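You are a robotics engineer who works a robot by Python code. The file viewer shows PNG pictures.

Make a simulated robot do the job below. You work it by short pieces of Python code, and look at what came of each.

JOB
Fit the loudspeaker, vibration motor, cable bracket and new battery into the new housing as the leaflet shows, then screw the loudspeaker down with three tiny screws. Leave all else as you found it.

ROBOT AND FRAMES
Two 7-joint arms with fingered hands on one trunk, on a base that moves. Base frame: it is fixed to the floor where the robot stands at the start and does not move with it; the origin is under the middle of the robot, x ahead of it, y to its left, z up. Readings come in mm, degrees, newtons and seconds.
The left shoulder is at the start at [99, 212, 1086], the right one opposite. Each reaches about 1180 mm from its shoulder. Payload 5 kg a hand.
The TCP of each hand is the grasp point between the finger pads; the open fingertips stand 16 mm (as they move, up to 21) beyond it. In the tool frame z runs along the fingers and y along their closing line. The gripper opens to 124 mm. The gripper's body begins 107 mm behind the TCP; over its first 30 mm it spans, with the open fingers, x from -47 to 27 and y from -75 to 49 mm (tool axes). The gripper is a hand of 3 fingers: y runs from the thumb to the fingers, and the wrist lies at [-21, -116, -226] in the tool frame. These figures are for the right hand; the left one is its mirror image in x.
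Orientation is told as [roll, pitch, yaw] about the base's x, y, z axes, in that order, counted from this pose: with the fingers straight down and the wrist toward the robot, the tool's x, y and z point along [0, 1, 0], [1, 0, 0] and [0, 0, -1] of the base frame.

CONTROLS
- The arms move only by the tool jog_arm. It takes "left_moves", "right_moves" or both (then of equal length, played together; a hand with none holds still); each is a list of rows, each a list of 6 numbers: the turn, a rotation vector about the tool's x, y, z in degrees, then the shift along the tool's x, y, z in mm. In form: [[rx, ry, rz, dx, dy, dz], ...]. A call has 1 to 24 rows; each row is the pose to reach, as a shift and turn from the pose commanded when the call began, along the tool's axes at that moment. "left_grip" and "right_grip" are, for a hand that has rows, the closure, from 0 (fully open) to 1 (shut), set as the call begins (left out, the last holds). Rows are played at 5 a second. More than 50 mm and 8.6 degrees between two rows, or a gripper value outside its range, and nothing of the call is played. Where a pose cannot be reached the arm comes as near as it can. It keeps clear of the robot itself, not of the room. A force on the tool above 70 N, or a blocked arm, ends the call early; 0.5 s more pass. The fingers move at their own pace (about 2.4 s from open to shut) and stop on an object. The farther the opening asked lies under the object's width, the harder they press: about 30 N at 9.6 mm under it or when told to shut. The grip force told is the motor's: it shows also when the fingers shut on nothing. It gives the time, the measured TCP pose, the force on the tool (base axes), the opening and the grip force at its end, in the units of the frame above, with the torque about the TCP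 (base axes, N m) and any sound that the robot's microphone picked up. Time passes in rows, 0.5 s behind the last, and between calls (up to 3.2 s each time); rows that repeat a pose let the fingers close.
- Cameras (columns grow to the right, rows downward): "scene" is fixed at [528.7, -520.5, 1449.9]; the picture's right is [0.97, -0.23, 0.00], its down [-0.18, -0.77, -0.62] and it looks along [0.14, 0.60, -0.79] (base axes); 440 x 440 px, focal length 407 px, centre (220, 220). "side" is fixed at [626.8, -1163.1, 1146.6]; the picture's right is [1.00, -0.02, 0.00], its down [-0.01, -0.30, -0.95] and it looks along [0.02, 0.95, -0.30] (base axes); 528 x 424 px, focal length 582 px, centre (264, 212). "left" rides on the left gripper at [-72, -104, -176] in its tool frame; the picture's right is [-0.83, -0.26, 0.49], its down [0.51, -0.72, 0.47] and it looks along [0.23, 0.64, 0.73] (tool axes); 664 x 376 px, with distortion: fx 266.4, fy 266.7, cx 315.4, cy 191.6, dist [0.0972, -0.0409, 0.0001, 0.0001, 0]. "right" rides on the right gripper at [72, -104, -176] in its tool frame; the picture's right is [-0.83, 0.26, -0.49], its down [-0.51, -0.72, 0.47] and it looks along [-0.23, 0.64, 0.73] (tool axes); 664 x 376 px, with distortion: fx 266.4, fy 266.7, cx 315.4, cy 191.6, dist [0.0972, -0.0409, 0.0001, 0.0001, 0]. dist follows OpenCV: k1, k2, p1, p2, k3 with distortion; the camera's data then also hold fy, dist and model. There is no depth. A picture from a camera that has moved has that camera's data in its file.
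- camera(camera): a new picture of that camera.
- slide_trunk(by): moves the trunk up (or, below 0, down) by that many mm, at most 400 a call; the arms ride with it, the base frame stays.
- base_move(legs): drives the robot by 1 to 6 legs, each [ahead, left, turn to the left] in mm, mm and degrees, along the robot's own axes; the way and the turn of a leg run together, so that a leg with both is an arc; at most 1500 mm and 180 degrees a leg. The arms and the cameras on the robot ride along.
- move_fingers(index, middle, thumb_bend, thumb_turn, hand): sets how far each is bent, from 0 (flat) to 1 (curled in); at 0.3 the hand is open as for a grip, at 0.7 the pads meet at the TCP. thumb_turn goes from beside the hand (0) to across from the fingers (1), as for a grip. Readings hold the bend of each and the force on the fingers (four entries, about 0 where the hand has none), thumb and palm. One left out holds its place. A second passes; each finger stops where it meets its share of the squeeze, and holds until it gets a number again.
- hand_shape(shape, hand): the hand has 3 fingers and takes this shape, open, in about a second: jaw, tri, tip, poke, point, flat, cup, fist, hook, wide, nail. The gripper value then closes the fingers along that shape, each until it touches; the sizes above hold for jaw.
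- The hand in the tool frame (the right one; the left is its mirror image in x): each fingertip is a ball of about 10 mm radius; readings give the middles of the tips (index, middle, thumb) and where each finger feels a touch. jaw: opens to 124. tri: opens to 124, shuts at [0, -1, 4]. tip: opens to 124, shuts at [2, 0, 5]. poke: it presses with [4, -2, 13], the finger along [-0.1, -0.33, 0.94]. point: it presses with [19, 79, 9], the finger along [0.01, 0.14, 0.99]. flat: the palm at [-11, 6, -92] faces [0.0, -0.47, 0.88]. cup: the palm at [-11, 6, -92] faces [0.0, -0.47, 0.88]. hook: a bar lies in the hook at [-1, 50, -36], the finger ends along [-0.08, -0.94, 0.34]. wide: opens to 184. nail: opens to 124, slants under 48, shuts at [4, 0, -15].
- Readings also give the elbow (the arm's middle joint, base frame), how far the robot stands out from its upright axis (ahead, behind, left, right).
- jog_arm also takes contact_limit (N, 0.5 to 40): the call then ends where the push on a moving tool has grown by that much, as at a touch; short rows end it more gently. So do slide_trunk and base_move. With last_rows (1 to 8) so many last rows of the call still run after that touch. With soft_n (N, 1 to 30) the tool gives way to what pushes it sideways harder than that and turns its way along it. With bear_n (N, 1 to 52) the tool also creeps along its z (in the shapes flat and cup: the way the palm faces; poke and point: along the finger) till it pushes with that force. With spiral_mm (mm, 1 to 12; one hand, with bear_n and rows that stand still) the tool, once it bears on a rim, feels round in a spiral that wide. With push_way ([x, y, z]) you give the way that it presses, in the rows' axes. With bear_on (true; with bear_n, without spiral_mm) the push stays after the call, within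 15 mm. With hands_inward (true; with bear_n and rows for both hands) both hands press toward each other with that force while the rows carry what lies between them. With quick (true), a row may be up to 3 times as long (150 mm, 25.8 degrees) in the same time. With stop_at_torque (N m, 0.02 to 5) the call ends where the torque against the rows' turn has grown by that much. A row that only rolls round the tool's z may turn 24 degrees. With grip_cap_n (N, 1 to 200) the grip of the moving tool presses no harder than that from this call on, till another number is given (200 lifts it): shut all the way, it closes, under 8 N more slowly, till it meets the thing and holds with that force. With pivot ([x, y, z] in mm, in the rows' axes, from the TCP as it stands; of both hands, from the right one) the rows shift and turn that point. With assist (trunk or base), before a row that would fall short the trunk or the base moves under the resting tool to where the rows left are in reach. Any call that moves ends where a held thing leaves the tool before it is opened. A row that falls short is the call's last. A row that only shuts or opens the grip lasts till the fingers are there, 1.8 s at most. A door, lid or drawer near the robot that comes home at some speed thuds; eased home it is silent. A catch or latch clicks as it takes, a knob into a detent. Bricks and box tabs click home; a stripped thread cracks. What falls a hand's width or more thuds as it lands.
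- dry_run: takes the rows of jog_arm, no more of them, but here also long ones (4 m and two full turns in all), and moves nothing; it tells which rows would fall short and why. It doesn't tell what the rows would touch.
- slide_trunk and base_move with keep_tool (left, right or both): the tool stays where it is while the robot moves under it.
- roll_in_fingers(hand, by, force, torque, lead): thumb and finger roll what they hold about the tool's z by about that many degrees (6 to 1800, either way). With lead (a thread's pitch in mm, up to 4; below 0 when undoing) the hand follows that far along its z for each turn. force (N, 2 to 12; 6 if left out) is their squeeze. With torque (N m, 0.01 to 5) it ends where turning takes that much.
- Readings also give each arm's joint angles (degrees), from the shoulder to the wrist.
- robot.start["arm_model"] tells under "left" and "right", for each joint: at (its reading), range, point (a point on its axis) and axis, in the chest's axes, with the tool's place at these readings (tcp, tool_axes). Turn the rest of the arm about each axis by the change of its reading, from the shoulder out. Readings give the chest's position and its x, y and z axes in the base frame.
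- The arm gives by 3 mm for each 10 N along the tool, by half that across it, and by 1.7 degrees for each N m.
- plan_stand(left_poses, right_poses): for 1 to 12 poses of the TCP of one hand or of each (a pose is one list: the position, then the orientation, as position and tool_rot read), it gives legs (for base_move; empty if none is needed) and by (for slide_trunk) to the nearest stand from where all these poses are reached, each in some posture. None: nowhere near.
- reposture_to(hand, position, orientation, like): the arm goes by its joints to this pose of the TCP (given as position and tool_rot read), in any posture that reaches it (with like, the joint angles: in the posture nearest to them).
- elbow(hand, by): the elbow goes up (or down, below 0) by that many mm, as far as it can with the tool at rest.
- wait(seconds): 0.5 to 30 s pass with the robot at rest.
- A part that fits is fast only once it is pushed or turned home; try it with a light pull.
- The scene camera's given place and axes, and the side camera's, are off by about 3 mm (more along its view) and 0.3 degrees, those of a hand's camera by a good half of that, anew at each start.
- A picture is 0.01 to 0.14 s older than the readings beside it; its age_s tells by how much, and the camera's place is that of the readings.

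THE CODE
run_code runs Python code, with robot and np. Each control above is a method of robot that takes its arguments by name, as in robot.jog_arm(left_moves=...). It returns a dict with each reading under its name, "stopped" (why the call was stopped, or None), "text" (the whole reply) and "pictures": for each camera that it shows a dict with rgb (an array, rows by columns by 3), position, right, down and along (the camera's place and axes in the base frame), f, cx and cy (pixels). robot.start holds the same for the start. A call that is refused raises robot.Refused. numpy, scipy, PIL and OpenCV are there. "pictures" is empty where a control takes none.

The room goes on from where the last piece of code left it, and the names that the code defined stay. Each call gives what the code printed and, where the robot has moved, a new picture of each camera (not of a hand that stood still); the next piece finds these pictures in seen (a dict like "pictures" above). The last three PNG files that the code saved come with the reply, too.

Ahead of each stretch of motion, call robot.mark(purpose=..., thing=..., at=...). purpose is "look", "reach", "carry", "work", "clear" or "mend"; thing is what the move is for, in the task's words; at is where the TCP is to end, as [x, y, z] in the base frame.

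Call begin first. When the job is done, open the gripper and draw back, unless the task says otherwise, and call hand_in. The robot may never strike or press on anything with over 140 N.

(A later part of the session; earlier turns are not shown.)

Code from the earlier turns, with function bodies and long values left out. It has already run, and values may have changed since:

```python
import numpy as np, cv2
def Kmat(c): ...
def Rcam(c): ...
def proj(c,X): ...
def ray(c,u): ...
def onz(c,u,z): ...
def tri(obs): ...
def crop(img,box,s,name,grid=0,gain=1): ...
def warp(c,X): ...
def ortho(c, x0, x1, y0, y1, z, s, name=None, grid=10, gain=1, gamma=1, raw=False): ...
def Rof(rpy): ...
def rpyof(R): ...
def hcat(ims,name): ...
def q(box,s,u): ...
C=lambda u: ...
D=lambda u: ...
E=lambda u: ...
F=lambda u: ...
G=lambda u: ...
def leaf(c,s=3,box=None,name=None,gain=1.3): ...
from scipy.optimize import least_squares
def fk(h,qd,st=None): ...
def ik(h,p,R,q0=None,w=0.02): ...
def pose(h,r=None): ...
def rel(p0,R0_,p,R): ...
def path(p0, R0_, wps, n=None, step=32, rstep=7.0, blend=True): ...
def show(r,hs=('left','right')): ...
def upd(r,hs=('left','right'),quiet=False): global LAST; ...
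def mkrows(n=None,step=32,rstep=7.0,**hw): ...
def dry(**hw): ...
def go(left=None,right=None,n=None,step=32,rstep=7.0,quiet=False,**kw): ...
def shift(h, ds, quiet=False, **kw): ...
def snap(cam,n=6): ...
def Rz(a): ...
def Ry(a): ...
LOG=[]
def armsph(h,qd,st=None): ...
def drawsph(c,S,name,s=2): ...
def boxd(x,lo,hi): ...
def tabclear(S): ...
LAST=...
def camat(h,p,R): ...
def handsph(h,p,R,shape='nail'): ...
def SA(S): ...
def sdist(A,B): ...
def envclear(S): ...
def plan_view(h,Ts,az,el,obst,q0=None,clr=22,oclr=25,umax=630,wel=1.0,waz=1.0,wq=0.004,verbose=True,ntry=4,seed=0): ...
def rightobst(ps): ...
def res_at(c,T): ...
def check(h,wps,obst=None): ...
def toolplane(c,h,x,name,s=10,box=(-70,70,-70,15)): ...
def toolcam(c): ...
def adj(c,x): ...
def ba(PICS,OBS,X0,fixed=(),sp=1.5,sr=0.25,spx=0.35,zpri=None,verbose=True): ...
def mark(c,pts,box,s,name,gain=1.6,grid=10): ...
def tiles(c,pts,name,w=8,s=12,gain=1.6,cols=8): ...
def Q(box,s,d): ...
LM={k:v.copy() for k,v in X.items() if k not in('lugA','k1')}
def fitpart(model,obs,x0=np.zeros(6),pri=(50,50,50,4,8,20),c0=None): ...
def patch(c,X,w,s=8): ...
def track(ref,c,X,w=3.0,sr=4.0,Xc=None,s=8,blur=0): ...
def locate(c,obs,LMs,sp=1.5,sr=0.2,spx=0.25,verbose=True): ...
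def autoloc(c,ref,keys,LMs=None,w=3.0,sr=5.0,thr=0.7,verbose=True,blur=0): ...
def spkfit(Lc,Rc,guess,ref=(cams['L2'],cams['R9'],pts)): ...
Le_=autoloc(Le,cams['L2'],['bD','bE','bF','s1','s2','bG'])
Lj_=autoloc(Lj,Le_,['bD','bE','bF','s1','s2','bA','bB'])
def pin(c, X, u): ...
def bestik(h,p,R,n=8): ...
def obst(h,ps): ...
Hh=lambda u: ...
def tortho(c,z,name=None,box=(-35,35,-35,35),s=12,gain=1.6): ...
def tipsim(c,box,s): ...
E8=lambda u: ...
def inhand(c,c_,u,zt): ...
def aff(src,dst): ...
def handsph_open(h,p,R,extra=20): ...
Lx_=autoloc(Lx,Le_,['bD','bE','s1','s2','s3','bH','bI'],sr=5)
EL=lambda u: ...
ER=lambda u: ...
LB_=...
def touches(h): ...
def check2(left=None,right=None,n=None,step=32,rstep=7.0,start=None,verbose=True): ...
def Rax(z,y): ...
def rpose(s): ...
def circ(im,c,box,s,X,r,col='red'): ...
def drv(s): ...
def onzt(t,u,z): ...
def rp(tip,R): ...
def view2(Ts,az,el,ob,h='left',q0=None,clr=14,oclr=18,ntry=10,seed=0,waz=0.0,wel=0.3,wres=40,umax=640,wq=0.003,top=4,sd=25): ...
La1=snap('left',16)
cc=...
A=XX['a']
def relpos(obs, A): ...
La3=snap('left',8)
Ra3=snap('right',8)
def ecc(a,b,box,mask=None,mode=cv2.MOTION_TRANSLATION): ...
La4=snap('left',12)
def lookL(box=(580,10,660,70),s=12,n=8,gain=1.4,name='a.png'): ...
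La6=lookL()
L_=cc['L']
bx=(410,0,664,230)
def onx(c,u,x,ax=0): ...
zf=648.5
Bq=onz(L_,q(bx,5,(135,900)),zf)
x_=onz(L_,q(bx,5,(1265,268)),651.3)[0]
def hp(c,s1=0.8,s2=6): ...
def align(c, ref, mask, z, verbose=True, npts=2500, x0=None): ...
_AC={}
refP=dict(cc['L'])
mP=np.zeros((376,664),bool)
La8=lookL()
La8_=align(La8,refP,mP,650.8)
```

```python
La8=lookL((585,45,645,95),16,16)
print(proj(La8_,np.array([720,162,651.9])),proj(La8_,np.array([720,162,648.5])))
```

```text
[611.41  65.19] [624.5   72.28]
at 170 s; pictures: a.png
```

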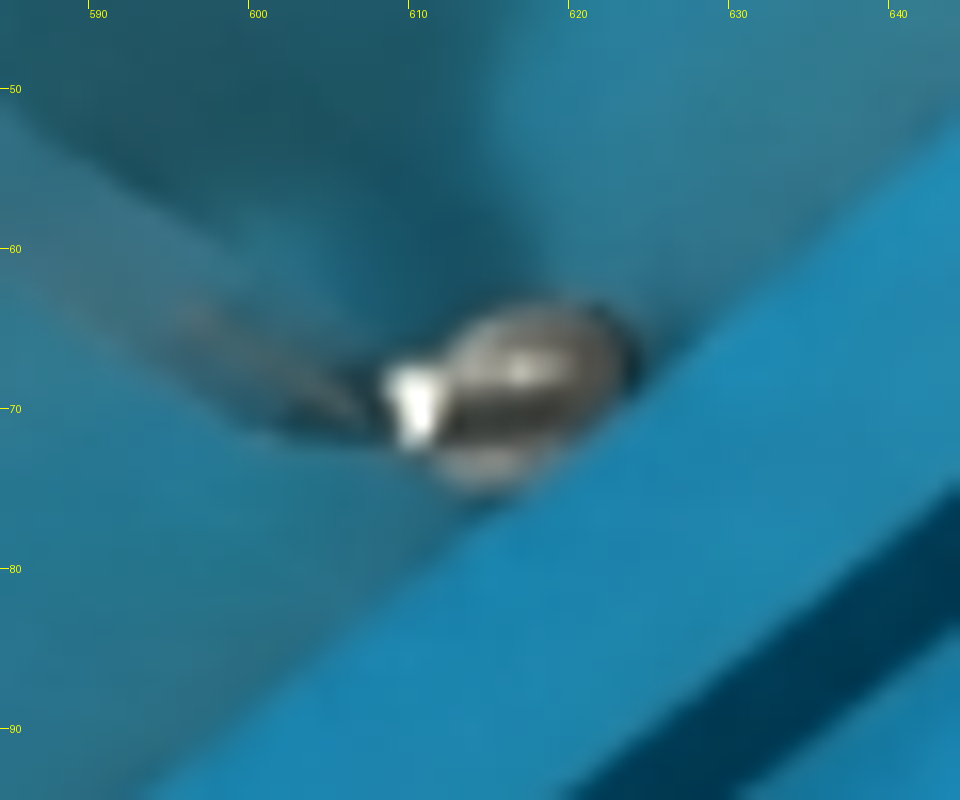

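```python
La6_=align(La6,refP,mP,650.8); La8_=align(La8,refP,mP,650.8)
H=onz(La6_,(617.7,48.0),649); print('head when pressed',H,'top',onx(La6_,(609.5,43.5),H[0]))
for x in (719,720,721,722): print(onx(La8_,(609.3,69.8),x))
Ra8=snap('right',16)
hcat([crop(c['rgb'],(245,255,305,310),12,None,10,2.0) for c in (Ra3,Ra8)],'a.png')
print([ (l['right_position']) for l in LOG[-7:]])
```

```text
align [-0.13 -0.47  2.35  0.02 -0.07 -0.  ] rms 1.05
align [-0.13 -0.57  2.4   0.01 -0.08 -0.02] rms 1.11
head when pressed [727.19 159.81 649.  ] top [727.19 159.82 651.24]
[719.   162.68 652.09]
[720.   162.81 651.37]
[721.   162.94 650.64]
[722.   163.07 649.92]
[[730.5, 158.5, 753.2], [731.0, 159.2, 749.5], [732.2, 160.1, 754.4], [732.0, 160.8, 749.1], [732.0, 160.7, 748.9], [731.1, 162.5, 748.0], [725.3, 163.2, 750.2]]
at 170 s; pictures: a.png
```

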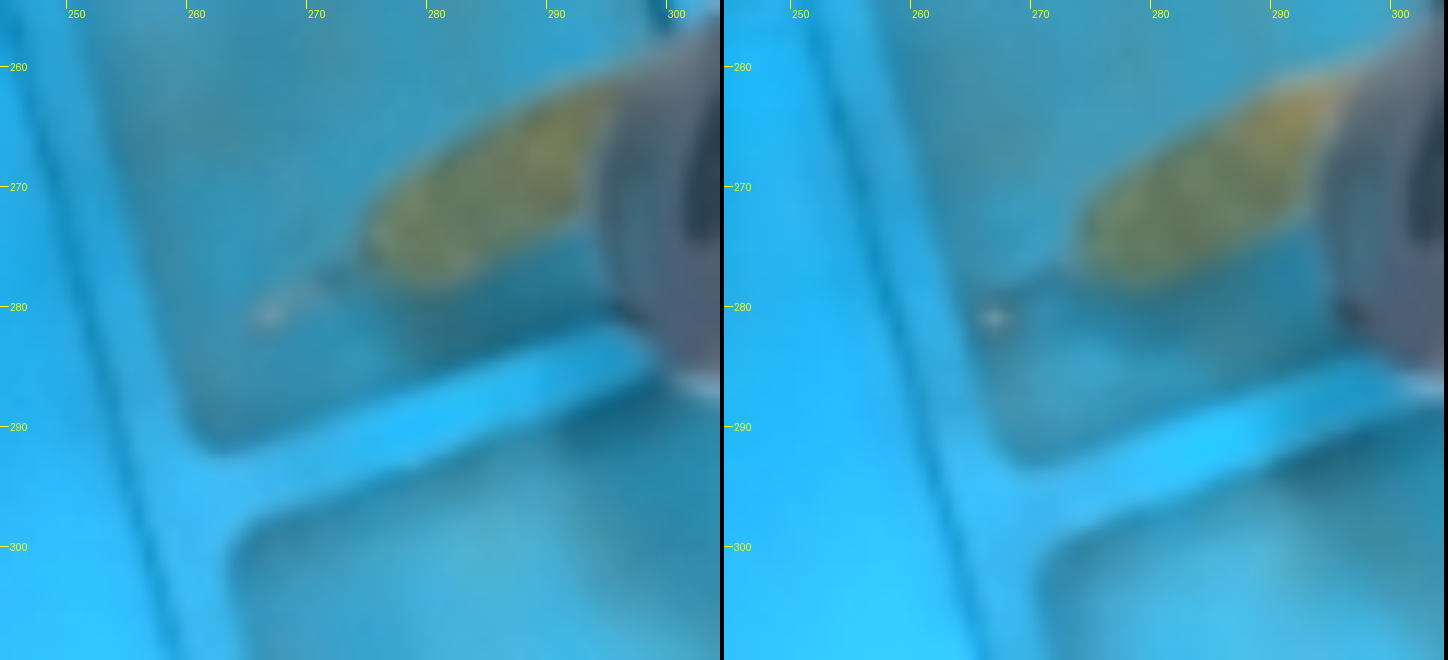

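```python
r=shift('right',[(-0.5,0,0.6),(-2.5,0,0.6),(-4.8,0,0.6)])
La9=lookL((594,50,660,105),14,12); La9_=align(La9,refP,mP,650.8)
```

```text
t 170.6 stopped: None
  right [720.2, 162.4, 750.9] [0.3, -0.3, 50.0] F [0.4, 0.4, 0.0] T [-0.02, -0.04, -0.02] w 0.0 g 4.5 ff [6.7, 0.0, 0.1, 0.1, 6.2, 0.1]
     tips [[4.2, 4.8, 5.3], [-13.5, -3.0, -68.0], [-0.5, -16.0, 4.4]] q [70.5, 10.7, -49.8, 94.7, 35.7, -74.3, 5.1]
   > right_touch: [[0.3, -1.2, 6.0], -, [-0.7, -7.7, 4.8]]
   > right joints allow a turn about the tool's z of: [110.0, -180.0]
align [-0.1  -0.44  2.36  0.01 -0.08  0.01] rms 1.1
at 171 s; pictures: scene, right, side, a.png
```

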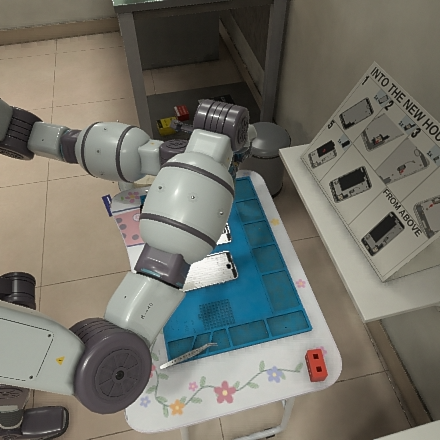

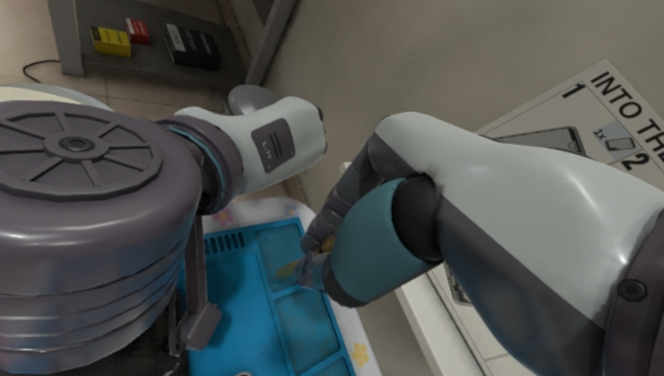

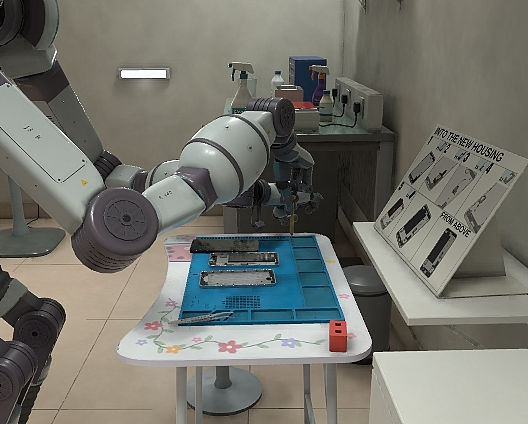

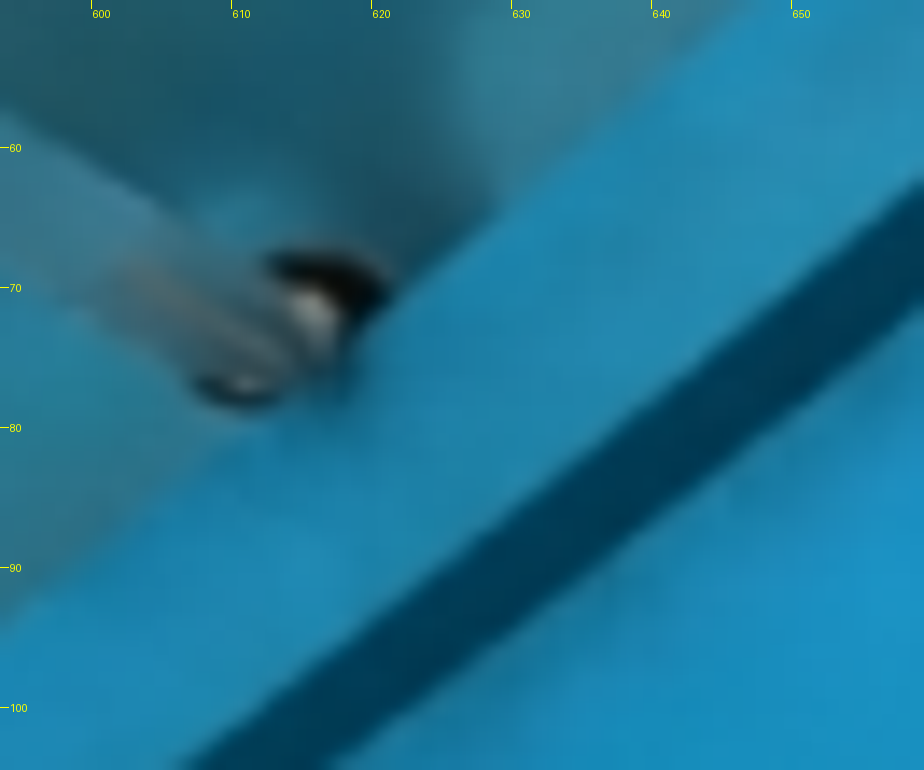

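```python
r=shift('right',[(-1.2,0,-0.1),(-2.5,0,-0.1),(-3.8,0,-0.1)])
La10=lookL((594,55,660,110),14,12)
```

```text
t 172.0 stopped: None
  right [716.3, 162.5, 749.5] [0.3, -0.2, 50.0] F [-0.8, -0.3, -0.2] T [0.0, 0.04, -0.03] w 0.0 g 4.0 ff [6.6, 0.1, 0.1, 0.0, 6.3, 0.0]
     tips [[4.2, 4.8, 5.3], [-13.5, -3.0, -68.0], [-0.5, -16.0, 4.4]] q [70.2, 10.8, -49.9, 95.3, 35.5, -74.5, 5.3]
   > right_touch: [[-0.1, -1.1, 5.0], -, [-1.5, -8.1, 3.5]]
   > right joints allow a turn about the tool's z of: [110.0, -180.0]
at 172 s; pictures: scene, right, side, a.png
```

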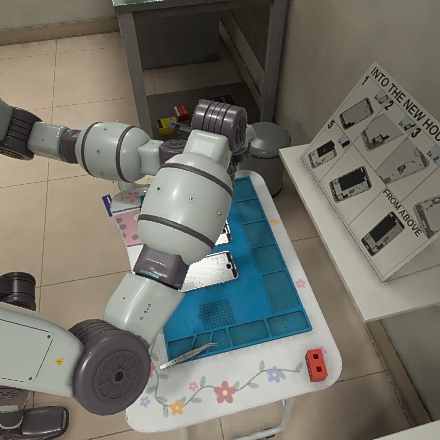

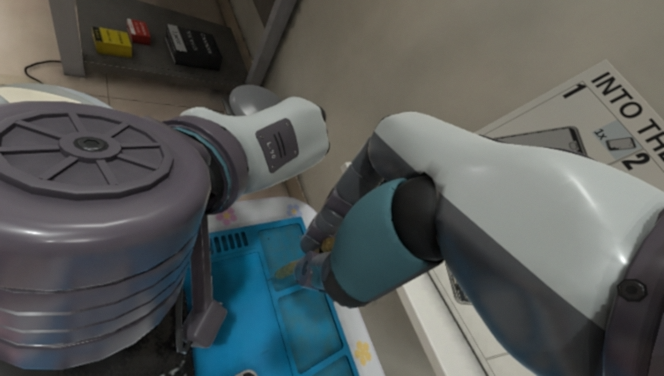

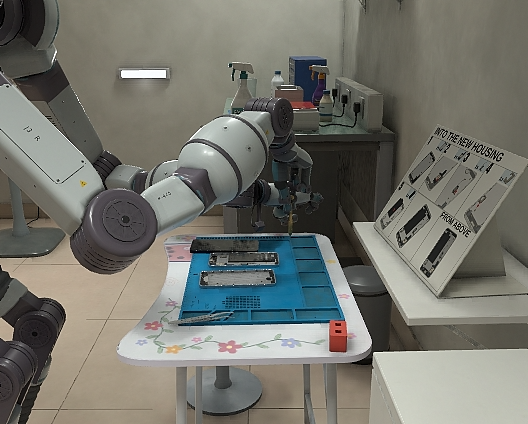

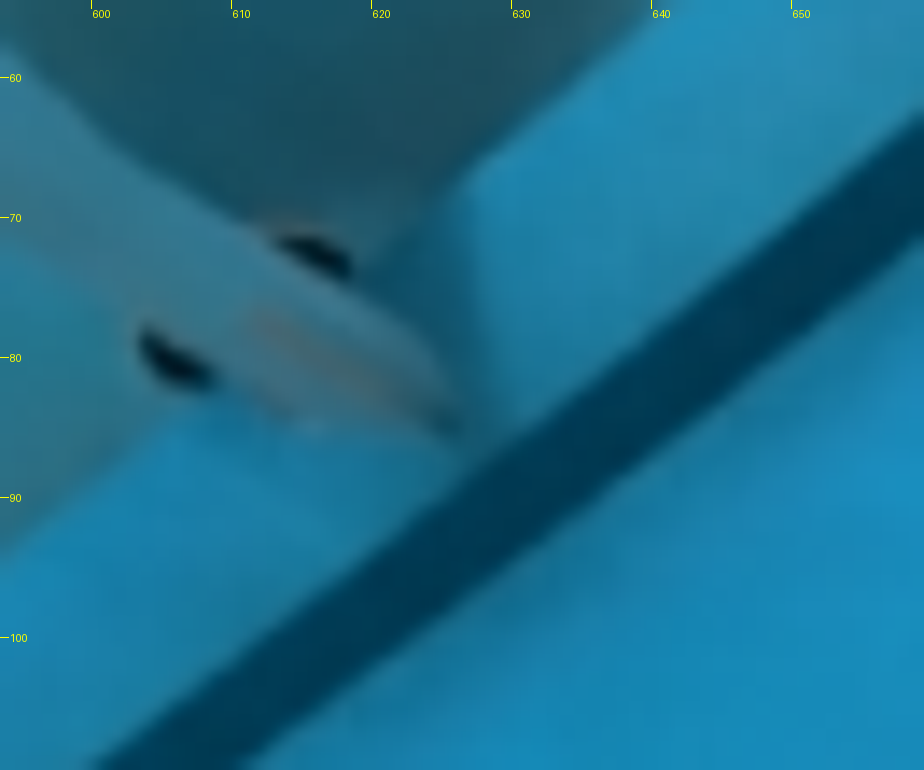

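```python
La10_=align(La10,refP,mP,650.8)
for x in (711,711.5,712): print(onx(La10_,(626,85.3),x))
print('head',onx(La10_,(610.8,76.2),716.7))
r=shift('right',[(-2.2,0,0.8),(-2.2,0,4.5),(2,0,7.5),(7.5,0.3,7),(10.5,0.5,3.5),(10.5,0.5,1.2)])
La11=lookL((575,40,650,100),13,16); La11_=align(La11,refP,mP,650.8)
```

```text
align [-0.13 -0.51  2.41  0.01 -0.08 -0.01] rms 1.15
[711.   162.45 652.87]
[711.5  162.52 652.47]
[712.   162.59 652.07]
head [716.7  163.13 652.35]
t 173.6 stopped: None
  right [727.4, 162.7, 750.6] [0.3, -0.2, 50.0] F [0.3, -0.4, -0.8] T [-0.01, 0.0, 0.02] w 0.0 g 4.6 ff [6.6, 0.0, 0.0, 0.0, 6.4, 0.0]
     tips [[4.2, 4.8, 5.3], [-13.5, -3.0, -68.0], [-0.5, -16.0, 4.4]] q [71.0, 10.4, -49.6, 93.6, 36.0, -74.1, 4.5]
   > right_touch: [[0.3, -1.2, 4.6], -, [-1.1, -7.1, 4.4]]
   > right joints allow a turn about the tool's z of: [110.0, -180.0]
align [-0.05 -0.4   2.33 -0.   -0.09  0.01] rms 1.13
at 174 s; pictures: scene, right, side, a.png
```

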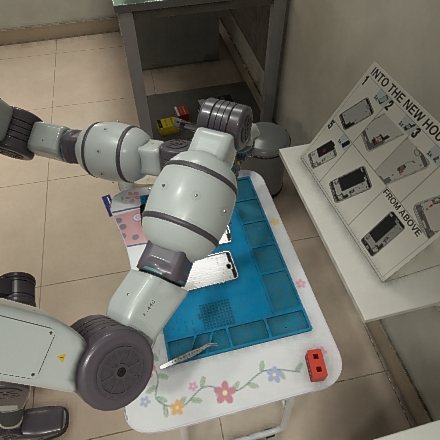

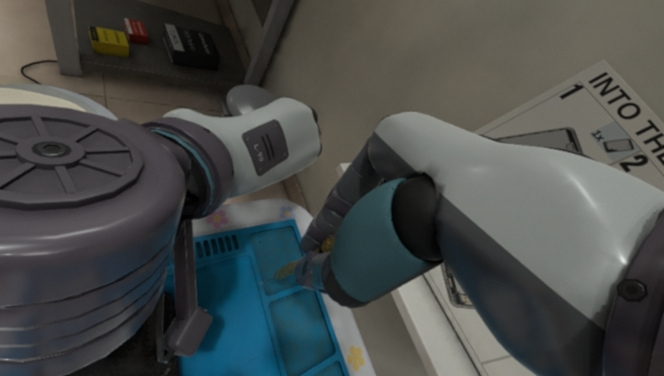

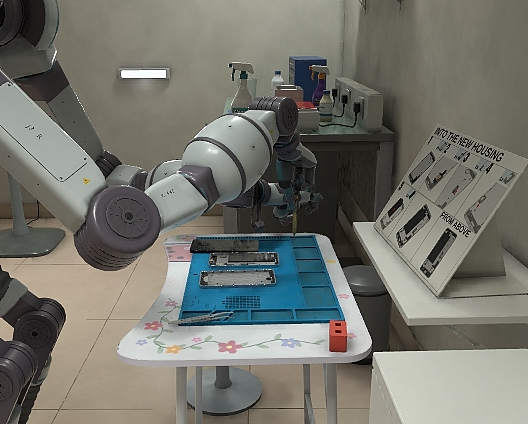

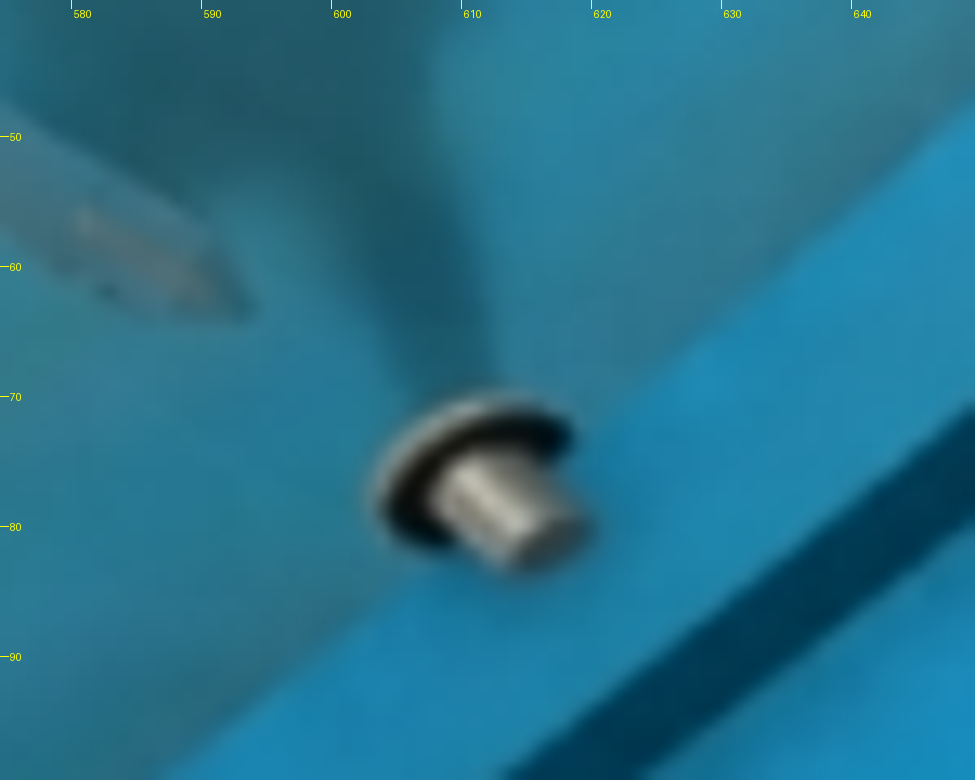

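```python
for x in (721.5,722,722.5,723): print(onx(La11_,(593.7,63.5),x))
print('head',onx(La11_,(611,76.3),716.7), 'end',onx(La11_,(616.7,81.5),714.4))
T0=onx(La11_,(593.7,63.5),722.5); d=np.array([718.2,163.15,652.35])-T0; print(d)
robot.mark(purpose='reach',thing='first tiny screw',at=[float(x) for x in pose('right')[0]+d])
r=shift('right',[(d[0]*.35,d[1],d[2]),(d[0]*.7,d[1],d[2]),d])
La12=lookL((575,40,650,100),13,16)
```

```text
[721.5  163.35 653.97]
[722.   163.42 653.63]
[722.5  163.49 653.3 ]
[723.   163.56 652.96]
head [716.7  163.23 652.27] end [714.4 163.2 652.2]
[-4.3  -0.34 -0.95]
t 174.4 stopped: None
  right [723.2, 162.6, 750.4] [0.3, -0.2, 50.0] F [-0.2, 0.1, -0.6] T [0.02, 0.0, 0.03] w 0.0 g 4.3 ff [6.6, 0.0, 0.0, 0.0, 6.3, 0.0]
     tips [[4.2, 4.8, 5.3], [-13.5, -3.0, -68.0], [-0.5, -16.0, 4.4]] q [70.6, 10.6, -49.7, 94.3, 35.8, -74.2, 4.8]
   > right_touch: [[-0.1, -1.2, 4.8], -, [-0.6, -8.3, 4.0]]
   > right joints allow a turn about the tool's z of: [110.0, -180.0]
at 175 s; pictures: scene, right, side, a.png
```

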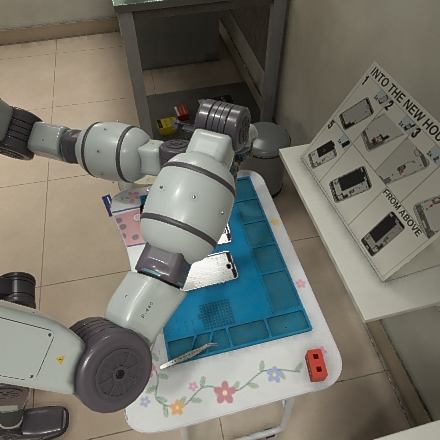

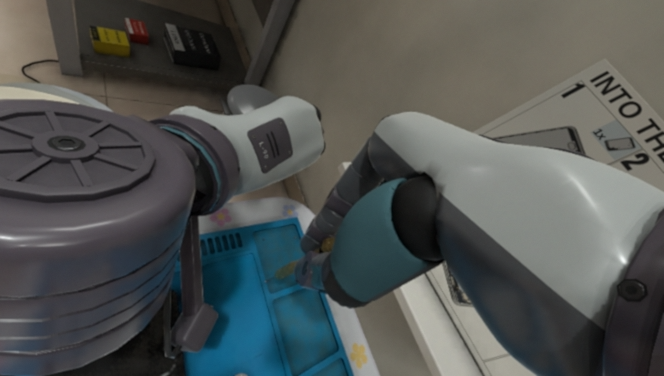

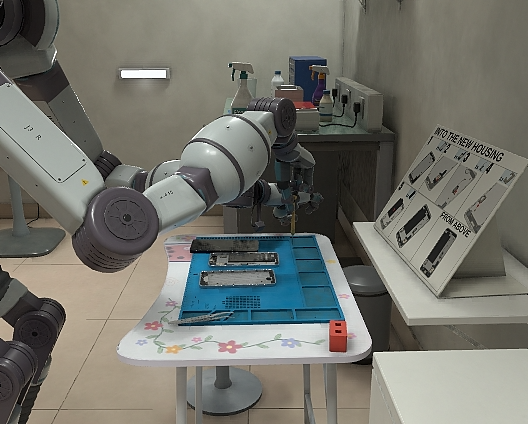

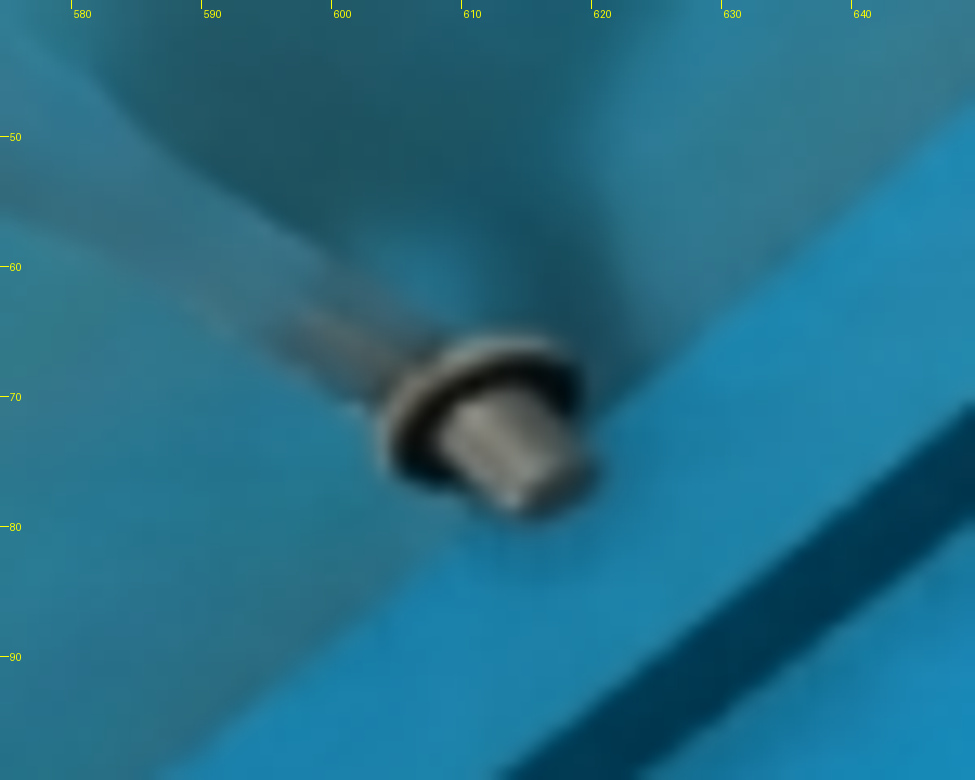

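```python
robot.mark(purpose='carry',thing='first tiny screw',at=[float(x) for x in pose('right')[0]+[2,0,5]])
r=shift('right',[(0.7,0,1),(1.5,0,3),(2,0,5)])
La13=lookL((555,30,630,90),13,16)
```

```text
t 175.7 stopped: None
  right [725.5, 163.3, 754.9] [0.3, -0.2, 50.0] F [0.7, 0.5, -0.2] T [0.01, -0.03, -0.01] w 0.0 g 4.4 ff [6.6, 0.0, 0.0, 0.0, 6.2, 0.0]
     tips [[4.2, 4.8, 5.3], [-13.5, -3.0, -68.0], [-0.5, -16.0, 4.4]] q [71.0, 10.4, -49.5, 94.2, 36.1, -74.6, 4.7]
   > right_touch: [[-0.1, -1.4, 4.8], -, [-1.0, -7.7, 4.2]]
   > right joints allow a turn about the tool's z of: [110.0, -180.0]
at 176 s; pictures: scene, right, side, a.png
```

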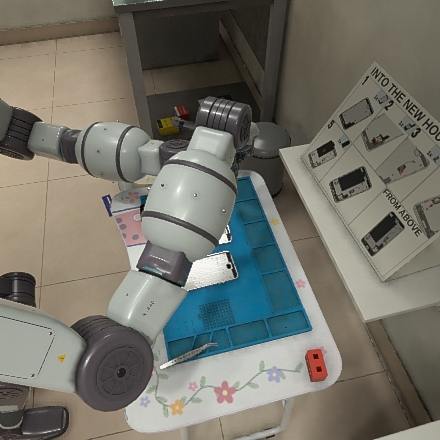

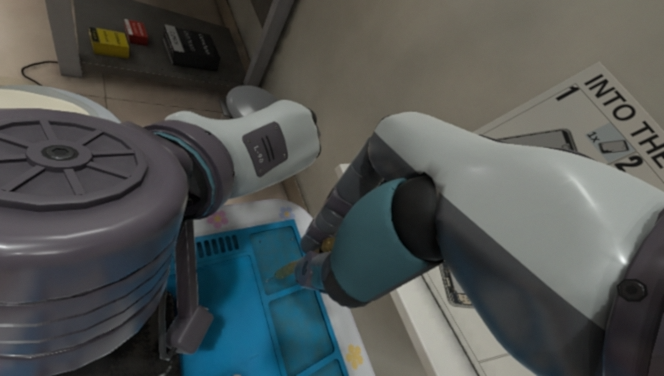

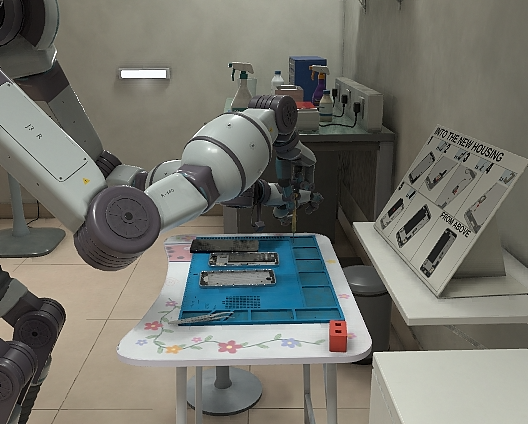

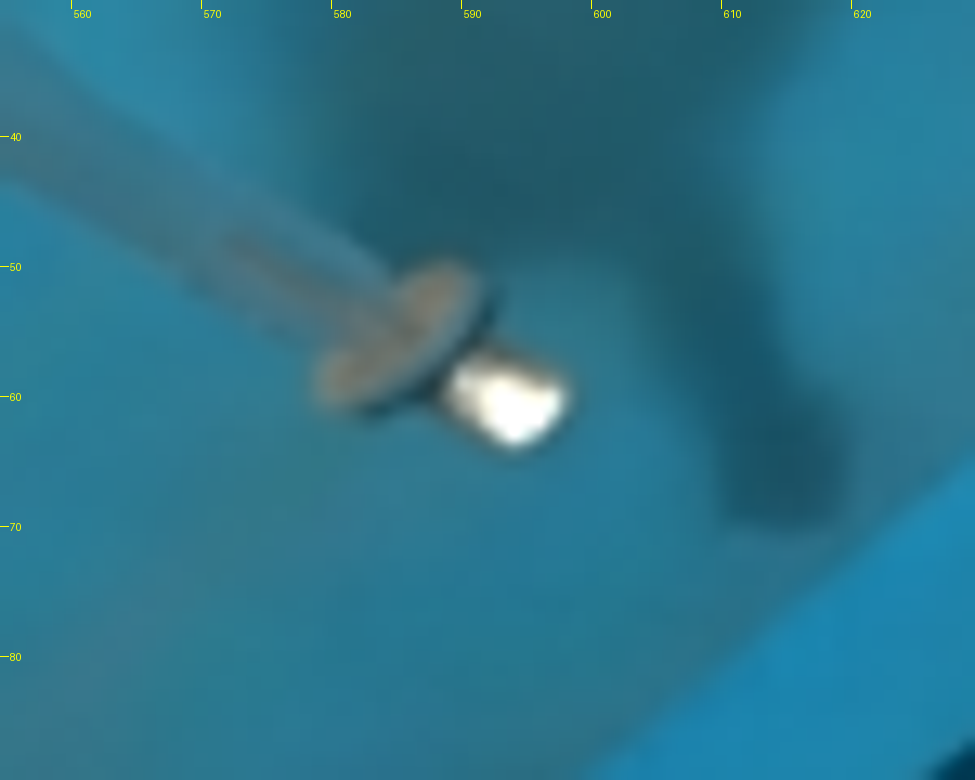

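```python
TIP=np.array([1.6,-5.7,98.9])
H={k:np.array(LM['b'+k],float) for k in 'ABC'}; print(H)
for k in 'ABC':
    e,_,qq=bestik('right',rp(H[k]+[0,0,3],Rof((0,0,50))),Rof((0,0,50)),4); q0=qq; out=[]
    for sgn in (1,-1):
        qq=q0
        for yw in range(50,50+sgn*200,sgn*10):
            qq,e=ik('right',rp(H[k]+[0,0,3],Rof((0,0,yw))),Rof((0,0,yw)),qq)
            if e>1: break
            last=(yw,qq.round().tolist())
        out.append(last)
    print(k,q0.round(),out)
qv=[Lx_['st']['left_joint angles'],Le_['st']['left_joint angles'],LAST['left_joint angles'],LB_['st']['left_joint angles']]
for c in (Lx_,Le_,LB_,Lj_): print(c['position'],c['st']['left_position'],c['st']['left_tool_rot'],proj(c,H['B']),res_at(c,H['B']))
obB=obst('right',[(rp(H[k]+[0,0,3],Rof((0,0,yw))),Rof((0,0,yw))) for k in 'B' for yw in (100,50,0,-40)])+[(H['B']+[0,0,z],6) for z in (10,30,50,70,90)]
TsB=[H['B']+d for d in ([-5,-5,0],[5,5,0],[0,0,12],[-5,5,0],[5,-5,0])]
BB=view2(TsB,120,40,obB,q0=qv,ntry=12,top=8,sd=15,clr=16,oclr=25)
```

```text
{'A': array([540.77,  45.06, 651.3 ]), 'B': array([561.62,  45.42, 651.3 ]), 'C': array([584.16,  29.27, 651.3 ])}
A [ 56.  28. -48. 126.  33. -80.  13.] [(240, [104.0, 13.0, -98.0, 99.0, 91.0, -114.0, -148.0]), (-60, [32.0, -20.0, -33.0, 115.0, -60.0, -114.0, 62.0])]
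B [ 57.  27. -47. 123.  35. -80.  11.] [(240, [105.0, 12.0, -98.0, 97.0, 91.0, -114.0, -151.0]), (-60, [35.0, -20.0, -31.0, 113.0, -59.0, -114.0, 62.0])]
C [ 58.  28. -46. 121.  37. -78.   9.] [(240, [106.0, 14.0, -98.0, 95.0, 90.0, -114.0, -155.0]), (-60, [38.0, -18.0, -29.0, 111.0, -56.0, -114.0, 62.0])]
[463.73  82.95 802.93] [604.4, 205.4, 690.9] [2.2, -25.4, 15.6] [653.22 281.24] 0.34259998008797554
[452.16 104.41 779.53] [621.7, 198.9, 681.0] [29.4, -9.6, -21.1] [535.67  67.09] 0.428853634122996
[464.25  83.5  802.7 ] [604.4, 205.3, 690.9] [2.2, -25.4, 15.6] [654.8  281.19] 0.34051061284883294
[452.53 104.57 779.2 ] [621.9, 198.9, 680.8] [29.4, -9.6, -21.1] [535.86  66.74] 0.4274741174712857
{'p': [666.0, 197.0, 693.0], 'rpy': [33.0, -29.0, -33.0], 'cam': [461.0, 144.0, 739.0], 'res': 0.31, 'az': 136.0, 'el': 31.0, 'u': [621.0, 30.0], 'env': 16.0, 'obs': 25.0, 'q': [24.0, 30.0, -21.0, 120.0, -18.0, -38.0, 15.0], 'elbow': [62.0, 437.0, 767.0], 'cost': 79.0}
{'p': [696.0, 174.0, 687.0], 'rpy': [30.0, -23.0, -42.0], 'cam': [490.0, 157.0, 753.0], 'res': 0.31, 'az': 123.0, 'el': 37.0, 'u': [623.0, 31.0], 'env': 16.0, 'obs': 25.0, 'q': [32.0, 33.0, -24.0, 116.0, 4.0, -39.0, -1.0], 'elbow': [119.0, 460.0, 781.0], 'cost': 79.0}
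{'p': [696.0, 174.0, 687.0], 'rpy': [30.0, -23.0, -42.0], 'cam': [490.0, 157.0, 753.0], 'res': 0.31, 'az': 123.0, 'el': 37.0, 'u': [623.0, 31.0], 'env': 16.0, 'obs': 25.0, 'q': [30.0, 30.0, -21.0, 116.0, 6.0, -39.0, -7.0], 'elbow': [109.0, 438.0, 768.0], 'cost': 79.0}
{'p': [669.0, 196.0, 693.0], 'rpy': [32.0, -28.0, -33.0], 'cam': [463.0, 145.0, 741.0], 'res': 0.31, 'az': 135.0, 'el': 32.0, 'u': [621.0, 30.0], 'env': 16.0, 'obs': 25.0, 'q': [24.0, 30.0, -21.0, 120.0, -16.0, -38.0, 13.0], 'elbow': [66.0, 438.0, 767.0], 'cost': 79.0}
{'p': [650.0, 159.0, 717.0], 'rpy': [-13.0, -55.0, 5.0], 'cam': [440.0, 110.0, 741.0], 'res': 0.31, 'az': 152.0, 'el': 32.0, 'u': [619.0, 344.0], 'env': 16.0, 'obs': 25.0, 'q': [12.0, 7.0, -5.0, 116.0, -23.0, -6.0, 35.0], 'elbow': [-36.0, 269.0, 728.0], 'cost': 82.0}
{'p': [641.0, 166.0, 714.0], 'rpy': [-12.0, -52.0, 9.0], 'cam': [437.0, 102.0, 747.0], 'res': 0.32, 'az': 156.0, 'el': 34.0, 'u': [620.0, 344.0], 'env': 16.0, 'obs': 25.0, 'q': [12.0, 9.0, -8.0, 118.0, -47.0, -13.0, 59.0], 'elbow': [-42.0, 283.0, 731.0], 'cost': 83.0}
{'p': [606.0, 188.0, 706.0], 'rpy': [-10.0, -44.0, 25.0], 'cam': [438.0, 66.0, 768.0], 'res': 0.32, 'az': 171.0, 'el': 42.0, 'u': [622.0, 345.0], 'env': 16.0, 'obs': 25.0, 'q': [9.0, 3.0, -11.0, 123.0, -57.0, -34.0, 62.0], 'elbow': [-65.0, 228.0, 733.0], 'cost': 86.0}
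{'p': [665.0, 200.0, 672.0], 'rpy': [-8.0, 11.0, 6.0], 'cam': [602.0, 147.0, 873.0], 'res': 0.45, 'az': 68.0, 'el': 63.0, 'u': [633.0, 351.0], 'env': 16.0, 'obs': 25.0, 'q': [42.0, 27.0, -18.0, 111.0, 23.0, -86.0, 35.0], 'elbow': [202.0, 417.0, 774.0], 'cost': 164.0}
at 176 s; pictures: none, as the robot has not moved
```

```python
pl,Rl=pose('left'); ref=np.array([722,162,652.])
qs=[]
for da in (0,-25,-50,-75,-100):
    Rn_=Rz(da)@Rl; pn=H['B']+Rz(da)@(pl-ref)+[0,0,20]
    e,_,qq=bestik('left',pn,Rn_,4); qs.append(qq); print(da,e,qq.round())
obB=obst('right',[(rp(H[k]+[0,0,3],Rof((0,0,yw))),Rof((0,0,yw))) for k in 'B' for yw in (90,50,10)])+[(H['B']+[0,0,z],6) for z in (10,30,50,70,90)]
TsB=[H['B']+d for d in ([-3,-3,0],[3,3,0],[0,0,8],[-3,3,0],[3,-3,0])]
BB=view2(TsB,120,35,obB,q0=qs,ntry=10,top=8,sd=10,clr=14,oclr=20)
names=['ua1','ua2','elb','f0','f1','f2','f3','f4','f5','wr']+['h%d'%i for i in range(17)]
for o in BB[:3]:
    S=armsph('left',o['q'])+handsph('left',o['p'],o['R']); ec=envclear(S)[:len(S)]; D=sdist(S,obB)
    print([(names[i],round(ec[i])) for i in np.argsort(ec)[:4]],[(names[i],round(D[i].min()),int(D[i].argmin())%27) for i in np.argsort(D.min(1))[:4]])
```

```text
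0 0.0 [ 30.  21. -37. 118. -56. -87.  41.]
-25 0.0 [ 35.  31. -40. 117. -41. -66.  38.]
-50 0.0 [ 44.  39. -47. 113. -27. -43.  34.]
-75 0.0 [ 67.  46. -71. 106. -24. -23.  44.]
-100 0.0 [ 79.  43. -82.  98. -44.   2.  65.]
{'p': [518.0, -101.0, 703.0], 'rpy': [82.0, 19.0, -139.0], 'cam': [483.0, 112.0, 692.0], 'res': 0.21, 'az': 140.0, 'el': 21.0, 'u': [619.0, 340.0], 'env': 14.0, 'obs': 20.0, 'q': [71.0, 46.0, -87.0, 116.0, -77.0, 8.0, 17.0], 'elbow': [311.0, 530.0, 916.0], 'cost': 37.0}
{'p': [500.0, 216.0, 684.0], 'rpy': [38.0, -21.0, 30.0], 'cam': [469.0, 8.0, 737.0], 'res': 0.24, 'az': -158.0, 'el': 40.0, 'u': [626.0, 28.0], 'env': 14.0, 'obs': 20.0, 'q': [26.0, 12.0, -36.0, 119.0, -64.0, -107.0, 38.0], 'elbow': [74.0, 294.0, 717.0], 'cost': 48.0}
{'p': [684.0, 183.0, 693.0], 'rpy': [34.0, -29.0, -38.0], 'cam': [475.0, 146.0, 734.0], 'res': 0.28, 'az': 131.0, 'el': 31.0, 'u': [630.0, 26.0], 'env': 14.0, 'obs': 20.0, 'q': [36.0, 43.0, -39.0, 118.0, -26.0, -39.0, 37.0], 'elbow': [140.0, 525.0, 831.0], 'cost': 67.0}
{'p': [710.0, 156.0, 691.0], 'rpy': [33.0, -28.0, -49.0], 'cam': [498.0, 161.0, 737.0], 'res': 0.29, 'az': 119.0, 'el': 33.0, 'u': [630.0, 26.0], 'env': 14.0, 'obs': 20.0, 'q': [46.0, 48.0, -48.0, 113.0, -16.0, -30.0, 34.0], 'elbow': [194.0, 549.0, 868.0], 'cost': 67.0}
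{'p': [710.0, 156.0, 691.0], 'rpy': [33.0, -28.0, -49.0], 'cam': [498.0, 161.0, 737.0], 'res': 0.29, 'az': 119.0, 'el': 33.0, 'u': [630.0, 26.0], 'env': 14.0, 'obs': 20.0, 'q': [33.0, 35.0, -27.0, 113.0, 5.0, -28.0, -2.0], 'elbow': [129.0, 473.0, 790.0], 'cost': 67.0}
{'p': [744.0, 73.0, 692.0], 'rpy': [34.0, -29.0, -78.0], 'cam': [560.0, 179.0, 734.0], 'res': 0.28, 'az': 91.0, 'el': 31.0, 'u': [629.0, 25.0], 'env': 14.0, 'obs': 20.0, 'q': [74.0, 50.0, -76.0, 101.0, -28.0, -2.0, 54.0], 'elbow': [315.0, 555.0, 952.0], 'cost': 67.0}
{'p': [744.0, 73.0, 692.0], 'rpy': [34.0, -29.0, -78.0], 'cam': [560.0, 179.0, 734.0], 'res': 0.28, 'az': 91.0, 'el': 31.0, 'u': [629.0, 25.0], 'env': 14.0, 'obs': 20.0, 'q': [74.0, 50.0, -76.0, 101.0, -28.0, -2.0, 54.0], 'elbow': [315.0, 555.0, 952.0], 'cost': 67.0}
{'p': [746.0, 35.0, 691.0], 'rpy': [33.0, -28.0, -89.0], 'cam': [587.0, 175.0, 737.0], 'res': 0.29, 'az': 79.0, 'el': 33.0, 'u': [629.0, 25.0], 'env': 14.0, 'obs': 20.0, 'q': [80.0, 46.0, -81.0, 95.0, -36.0, 10.0, 62.0], 'elbow': [353.0, 534.0, 963.0], 'cost': 68.0}
[('h15', 14), ('h6', 14), ('h5', 17), ('h7', 18)] [('h2', 20, 22), ('h11', 26, 22), ('h1', 27, 22), ('h10', 36, 22)]
[('h12', 14), ('h13', 16), ('h14', 21), ('h8', 32)] [('h4', 20, 16), ('wr', 20, 7), ('h1', 20, 21), ('h3', 22, 16)]
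[('h12', 14), ('h13', 19), ('h14', 27), ('h11', 36)] [('h4', 20, 16), ('h3', 20, 16), ('h2', 20, 16), ('h5', 36, 16)]
at 176 s; pictures: none, as the robot has not moved
```

```python
_hs=handsph
DRV=True
def handsph(h,p,R,shape='nail'):
    S=_hs(h,p,R,shape)
    if h=='right' and DRV: S=S+[(p+R@np.array([1,-5,z]),r_) for z,r_ in ((5,22),(30,6),(50,6),(70,6),(85,3),(98,3))]
    return S
obB=obst('right',[(rp(H['B']+[0,0,3],Rof((0,0,yw))),Rof((0,0,yw))) for yw in (130,90,50,10,-40)])
TsB=[H['B']+d for d in ([-4,-4,0],[4,4,0],[0,0,12],[-4,4,0],[4,-4,0])]
B2=view2(TsB,115,33,obB,q0=[BB[4]['q']],ntry=3,top=3,sd=6,clr=15,oclr=22,waz=1.0)
oB=B2[0]
pl,Rl=pose('left'); pr,Rr=pose('right')
R120=Rof((0,0,115))
RW=[(pr+[-5,-12,22],Rof((0,0,54))),(rp((660,80,690),Rof((0,0,75))),Rof((0,0,75))),(rp(H['B']+[10,0,28],Rof((0,0,108))),Rof((0,0,108))),(rp(H['B']+[0,0,11],R120),R120)]
LW=[(pl+[-5,5,30],Rl),((735,290,722),Rof((36,-28,-12))),(oB['p']+[2,22,22],Rz(9)@oB['R']),(oB['p'],oB['R'])]
s1=check2(LW,RW,step=22,rstep=5)
s2=check2(None,[(rp(H['B']+[0,0,3],Rof((0,0,yw))),Rof((0,0,yw))) for yw in (115,60,0,-50)],start=s1,rstep=12)
```

```text
{'p': [707.0, 160.0, 690.0], 'rpy': [32.0, -26.0, -48.0], 'cam': [497.0, 163.0, 744.0], 'res': 0.3, 'az': 119.0, 'el': 34.0, 'u': [625.0, 29.0], 'env': 15.0, 'obs': 22.0, 'q': [39.0, 42.0, -36.0, 114.0, -2.0, -31.0, 13.0], 'elbow': [159.0, 516.0, 827.0], 'cost': 74.0}
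{'p': [707.0, 160.0, 690.0], 'rpy': [32.0, -26.0, -48.0], 'cam': [497.0, 163.0, 744.0], 'res': 0.3, 'az': 119.0, 'el': 34.0, 'u': [625.0, 29.0], 'env': 15.0, 'obs': 22.0, 'q': [36.0, 39.0, -32.0, 114.0, 1.0, -31.0, 7.0], 'elbow': [147.0, 500.0, 813.0], 'cost': 74.0}
{'p': [699.0, 106.0, 704.0], 'rpy': [-8.0, -43.0, -24.0], 'cam': [496.0, 146.0, 768.0], 'res': 0.31, 'az': 123.0, 'el': 44.0, 'u': [626.0, 344.0], 'env': 15.0, 'obs': 22.0, 'q': [32.0, 34.0, -25.0, 110.0, 26.0, -14.0, 11.0], 'elbow': [120.0, 467.0, 786.0], 'cost': 80.0}
16 ikerr,env,mutual [(0, 11, 35), (0, 19, 37), (0, 23, 39), (0, 25, 40), (0, 28, 42), (0, 30, 45), (0, 31, 45), (0, 30, 40), (0, 28, 33), (0, 27, 28), (0, 25, 24), (0, 24, 23), (0, 23, 25), (0, 20, 29), (0, 13, 33), (0, 4, 38)] {'left': [45.0, 47.0, -45.0, 114.0, -10.0, -31.0, 27.0], 'right': [70.0, 25.0, -52.0, 106.0, 79.0, -87.0, -52.0]}
16 ikerr,env,mutual [(0, -2, 33), (0, -3, 27), (0, -3, 22), (0, -3, 21), (0, -3, 19), (0, -3, 20), (0, -3, 22), (0, -3, 25), (0, -3, 32), (0, -3, 42), (0, -3, 53), (0, -3, 64), (0, -3, 66), (0, -3, 61), (0, -3, 59), (0, -3, 56)] {'left': [45.0, 47.0, -45.0, 114.0, -10.0, -31.0, 27.0], 'right': [36.0, -14.0, -35.0, 115.0, -51.0, -114.0, 58.0]}
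at 176 s; pictures: none, as the robot has not moved
```

```python
R60=Rof((0,0,60))
RW=[(pr+[-5,-14,22],Rof((0,0,51))),(rp((660,75,690),Rof((0,0,54))),Rof((0,0,54))),(rp(H['B']+[10,-3,28],Rof((0,0,59))),Rof((0,0,59))),(rp(H['B']+[0,0,12],R60),R60)]
LW=[(pl+[-5,5,30],Rl),((735,295,722),Rof((36,-28,-12))),(oB['p']+[2,25,22],Rz(9)@oB['R']),(oB['p']+[0,0,2],oB['R'])]
s1=check2(LW,RW,step=22,rstep=5)
robot.mark(purpose='carry',thing='first tiny screw',at=[float(x) for x in RW[-1][0]])
r=go(left=LW,right=RW,step=22,rstep=5)
Lb1=snap('left',16); Rb1=snap('right',16)
hcat([crop(Lb1['rgb'],(520,0,664,130),7,None,10,1.3),crop(Rb1['rgb'],(225,240,325,330),8,None,10,1.2)],'a.png')
```

```text
16 ikerr,env,mutual [(0, 9, 36), (0, 17, 39), (0, 21, 45), (0, 23, 48), (0, 25, 50), (0, 27, 53), (0, 30, 55), (0, 31, 53), (0, 30, 47), (0, 28, 39), (0, 27, 33), (0, 25, 29), (0, 23, 27), (0, 21, 27), (0, 15, 25), (0, 5, 21)] {'left': [45.0, 47.0, -45.0, 114.0, -10.0, -32.0, 27.0], 'right': [60.0, 28.0, -47.0, 122.0, 43.0, -78.0, 2.0]}
t 179.7 stopped: None
  left [706.8, 160.2, 692.7] [32.0, -26.4, -47.9] F [-0.3, -1.1, -1.4] T [0.04, -0.11, 0.03] w 23.7 g 0.1 ff [0.0, 0.0, 0.1, 0.0, 0.0, 0.1]
     tips [[-5.2, 20.9, -14.3], [13.2, -4.9, -56.4], [-3.4, -22.6, -16.0]] q [43.7, 46.6, -43.8, 114.5, -10.0, -31.7, 26.5]
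  right [564.5, 49.9, 764.6] [0.1, 0.1, 60.4] F [-0.5, 0.8, 0.3] T [0.02, -0.02, 0.01] w 0.0 g 3.9 ff [6.4, 0.0, 0.1, 0.0, 6.1, 0.0]
     tips [[4.2, 4.8, 5.3], [-13.5, -3.0, -68.0], [-0.5, -16.0, 4.4]] q [59.6, 27.7, -46.9, 121.7, 43.7, -78.8, 1.6]
   > right_touch: [[0.3, -0.9, 5.4], -, [-0.4, -7.2, 4.3]]
   > left joints allow a turn about the tool's z of: [160.0, -80.0]
   > right joints allow a turn about the tool's z of: [120.0, -200.0]
at 180 s; pictures: scene, right, left, side, a.png
```

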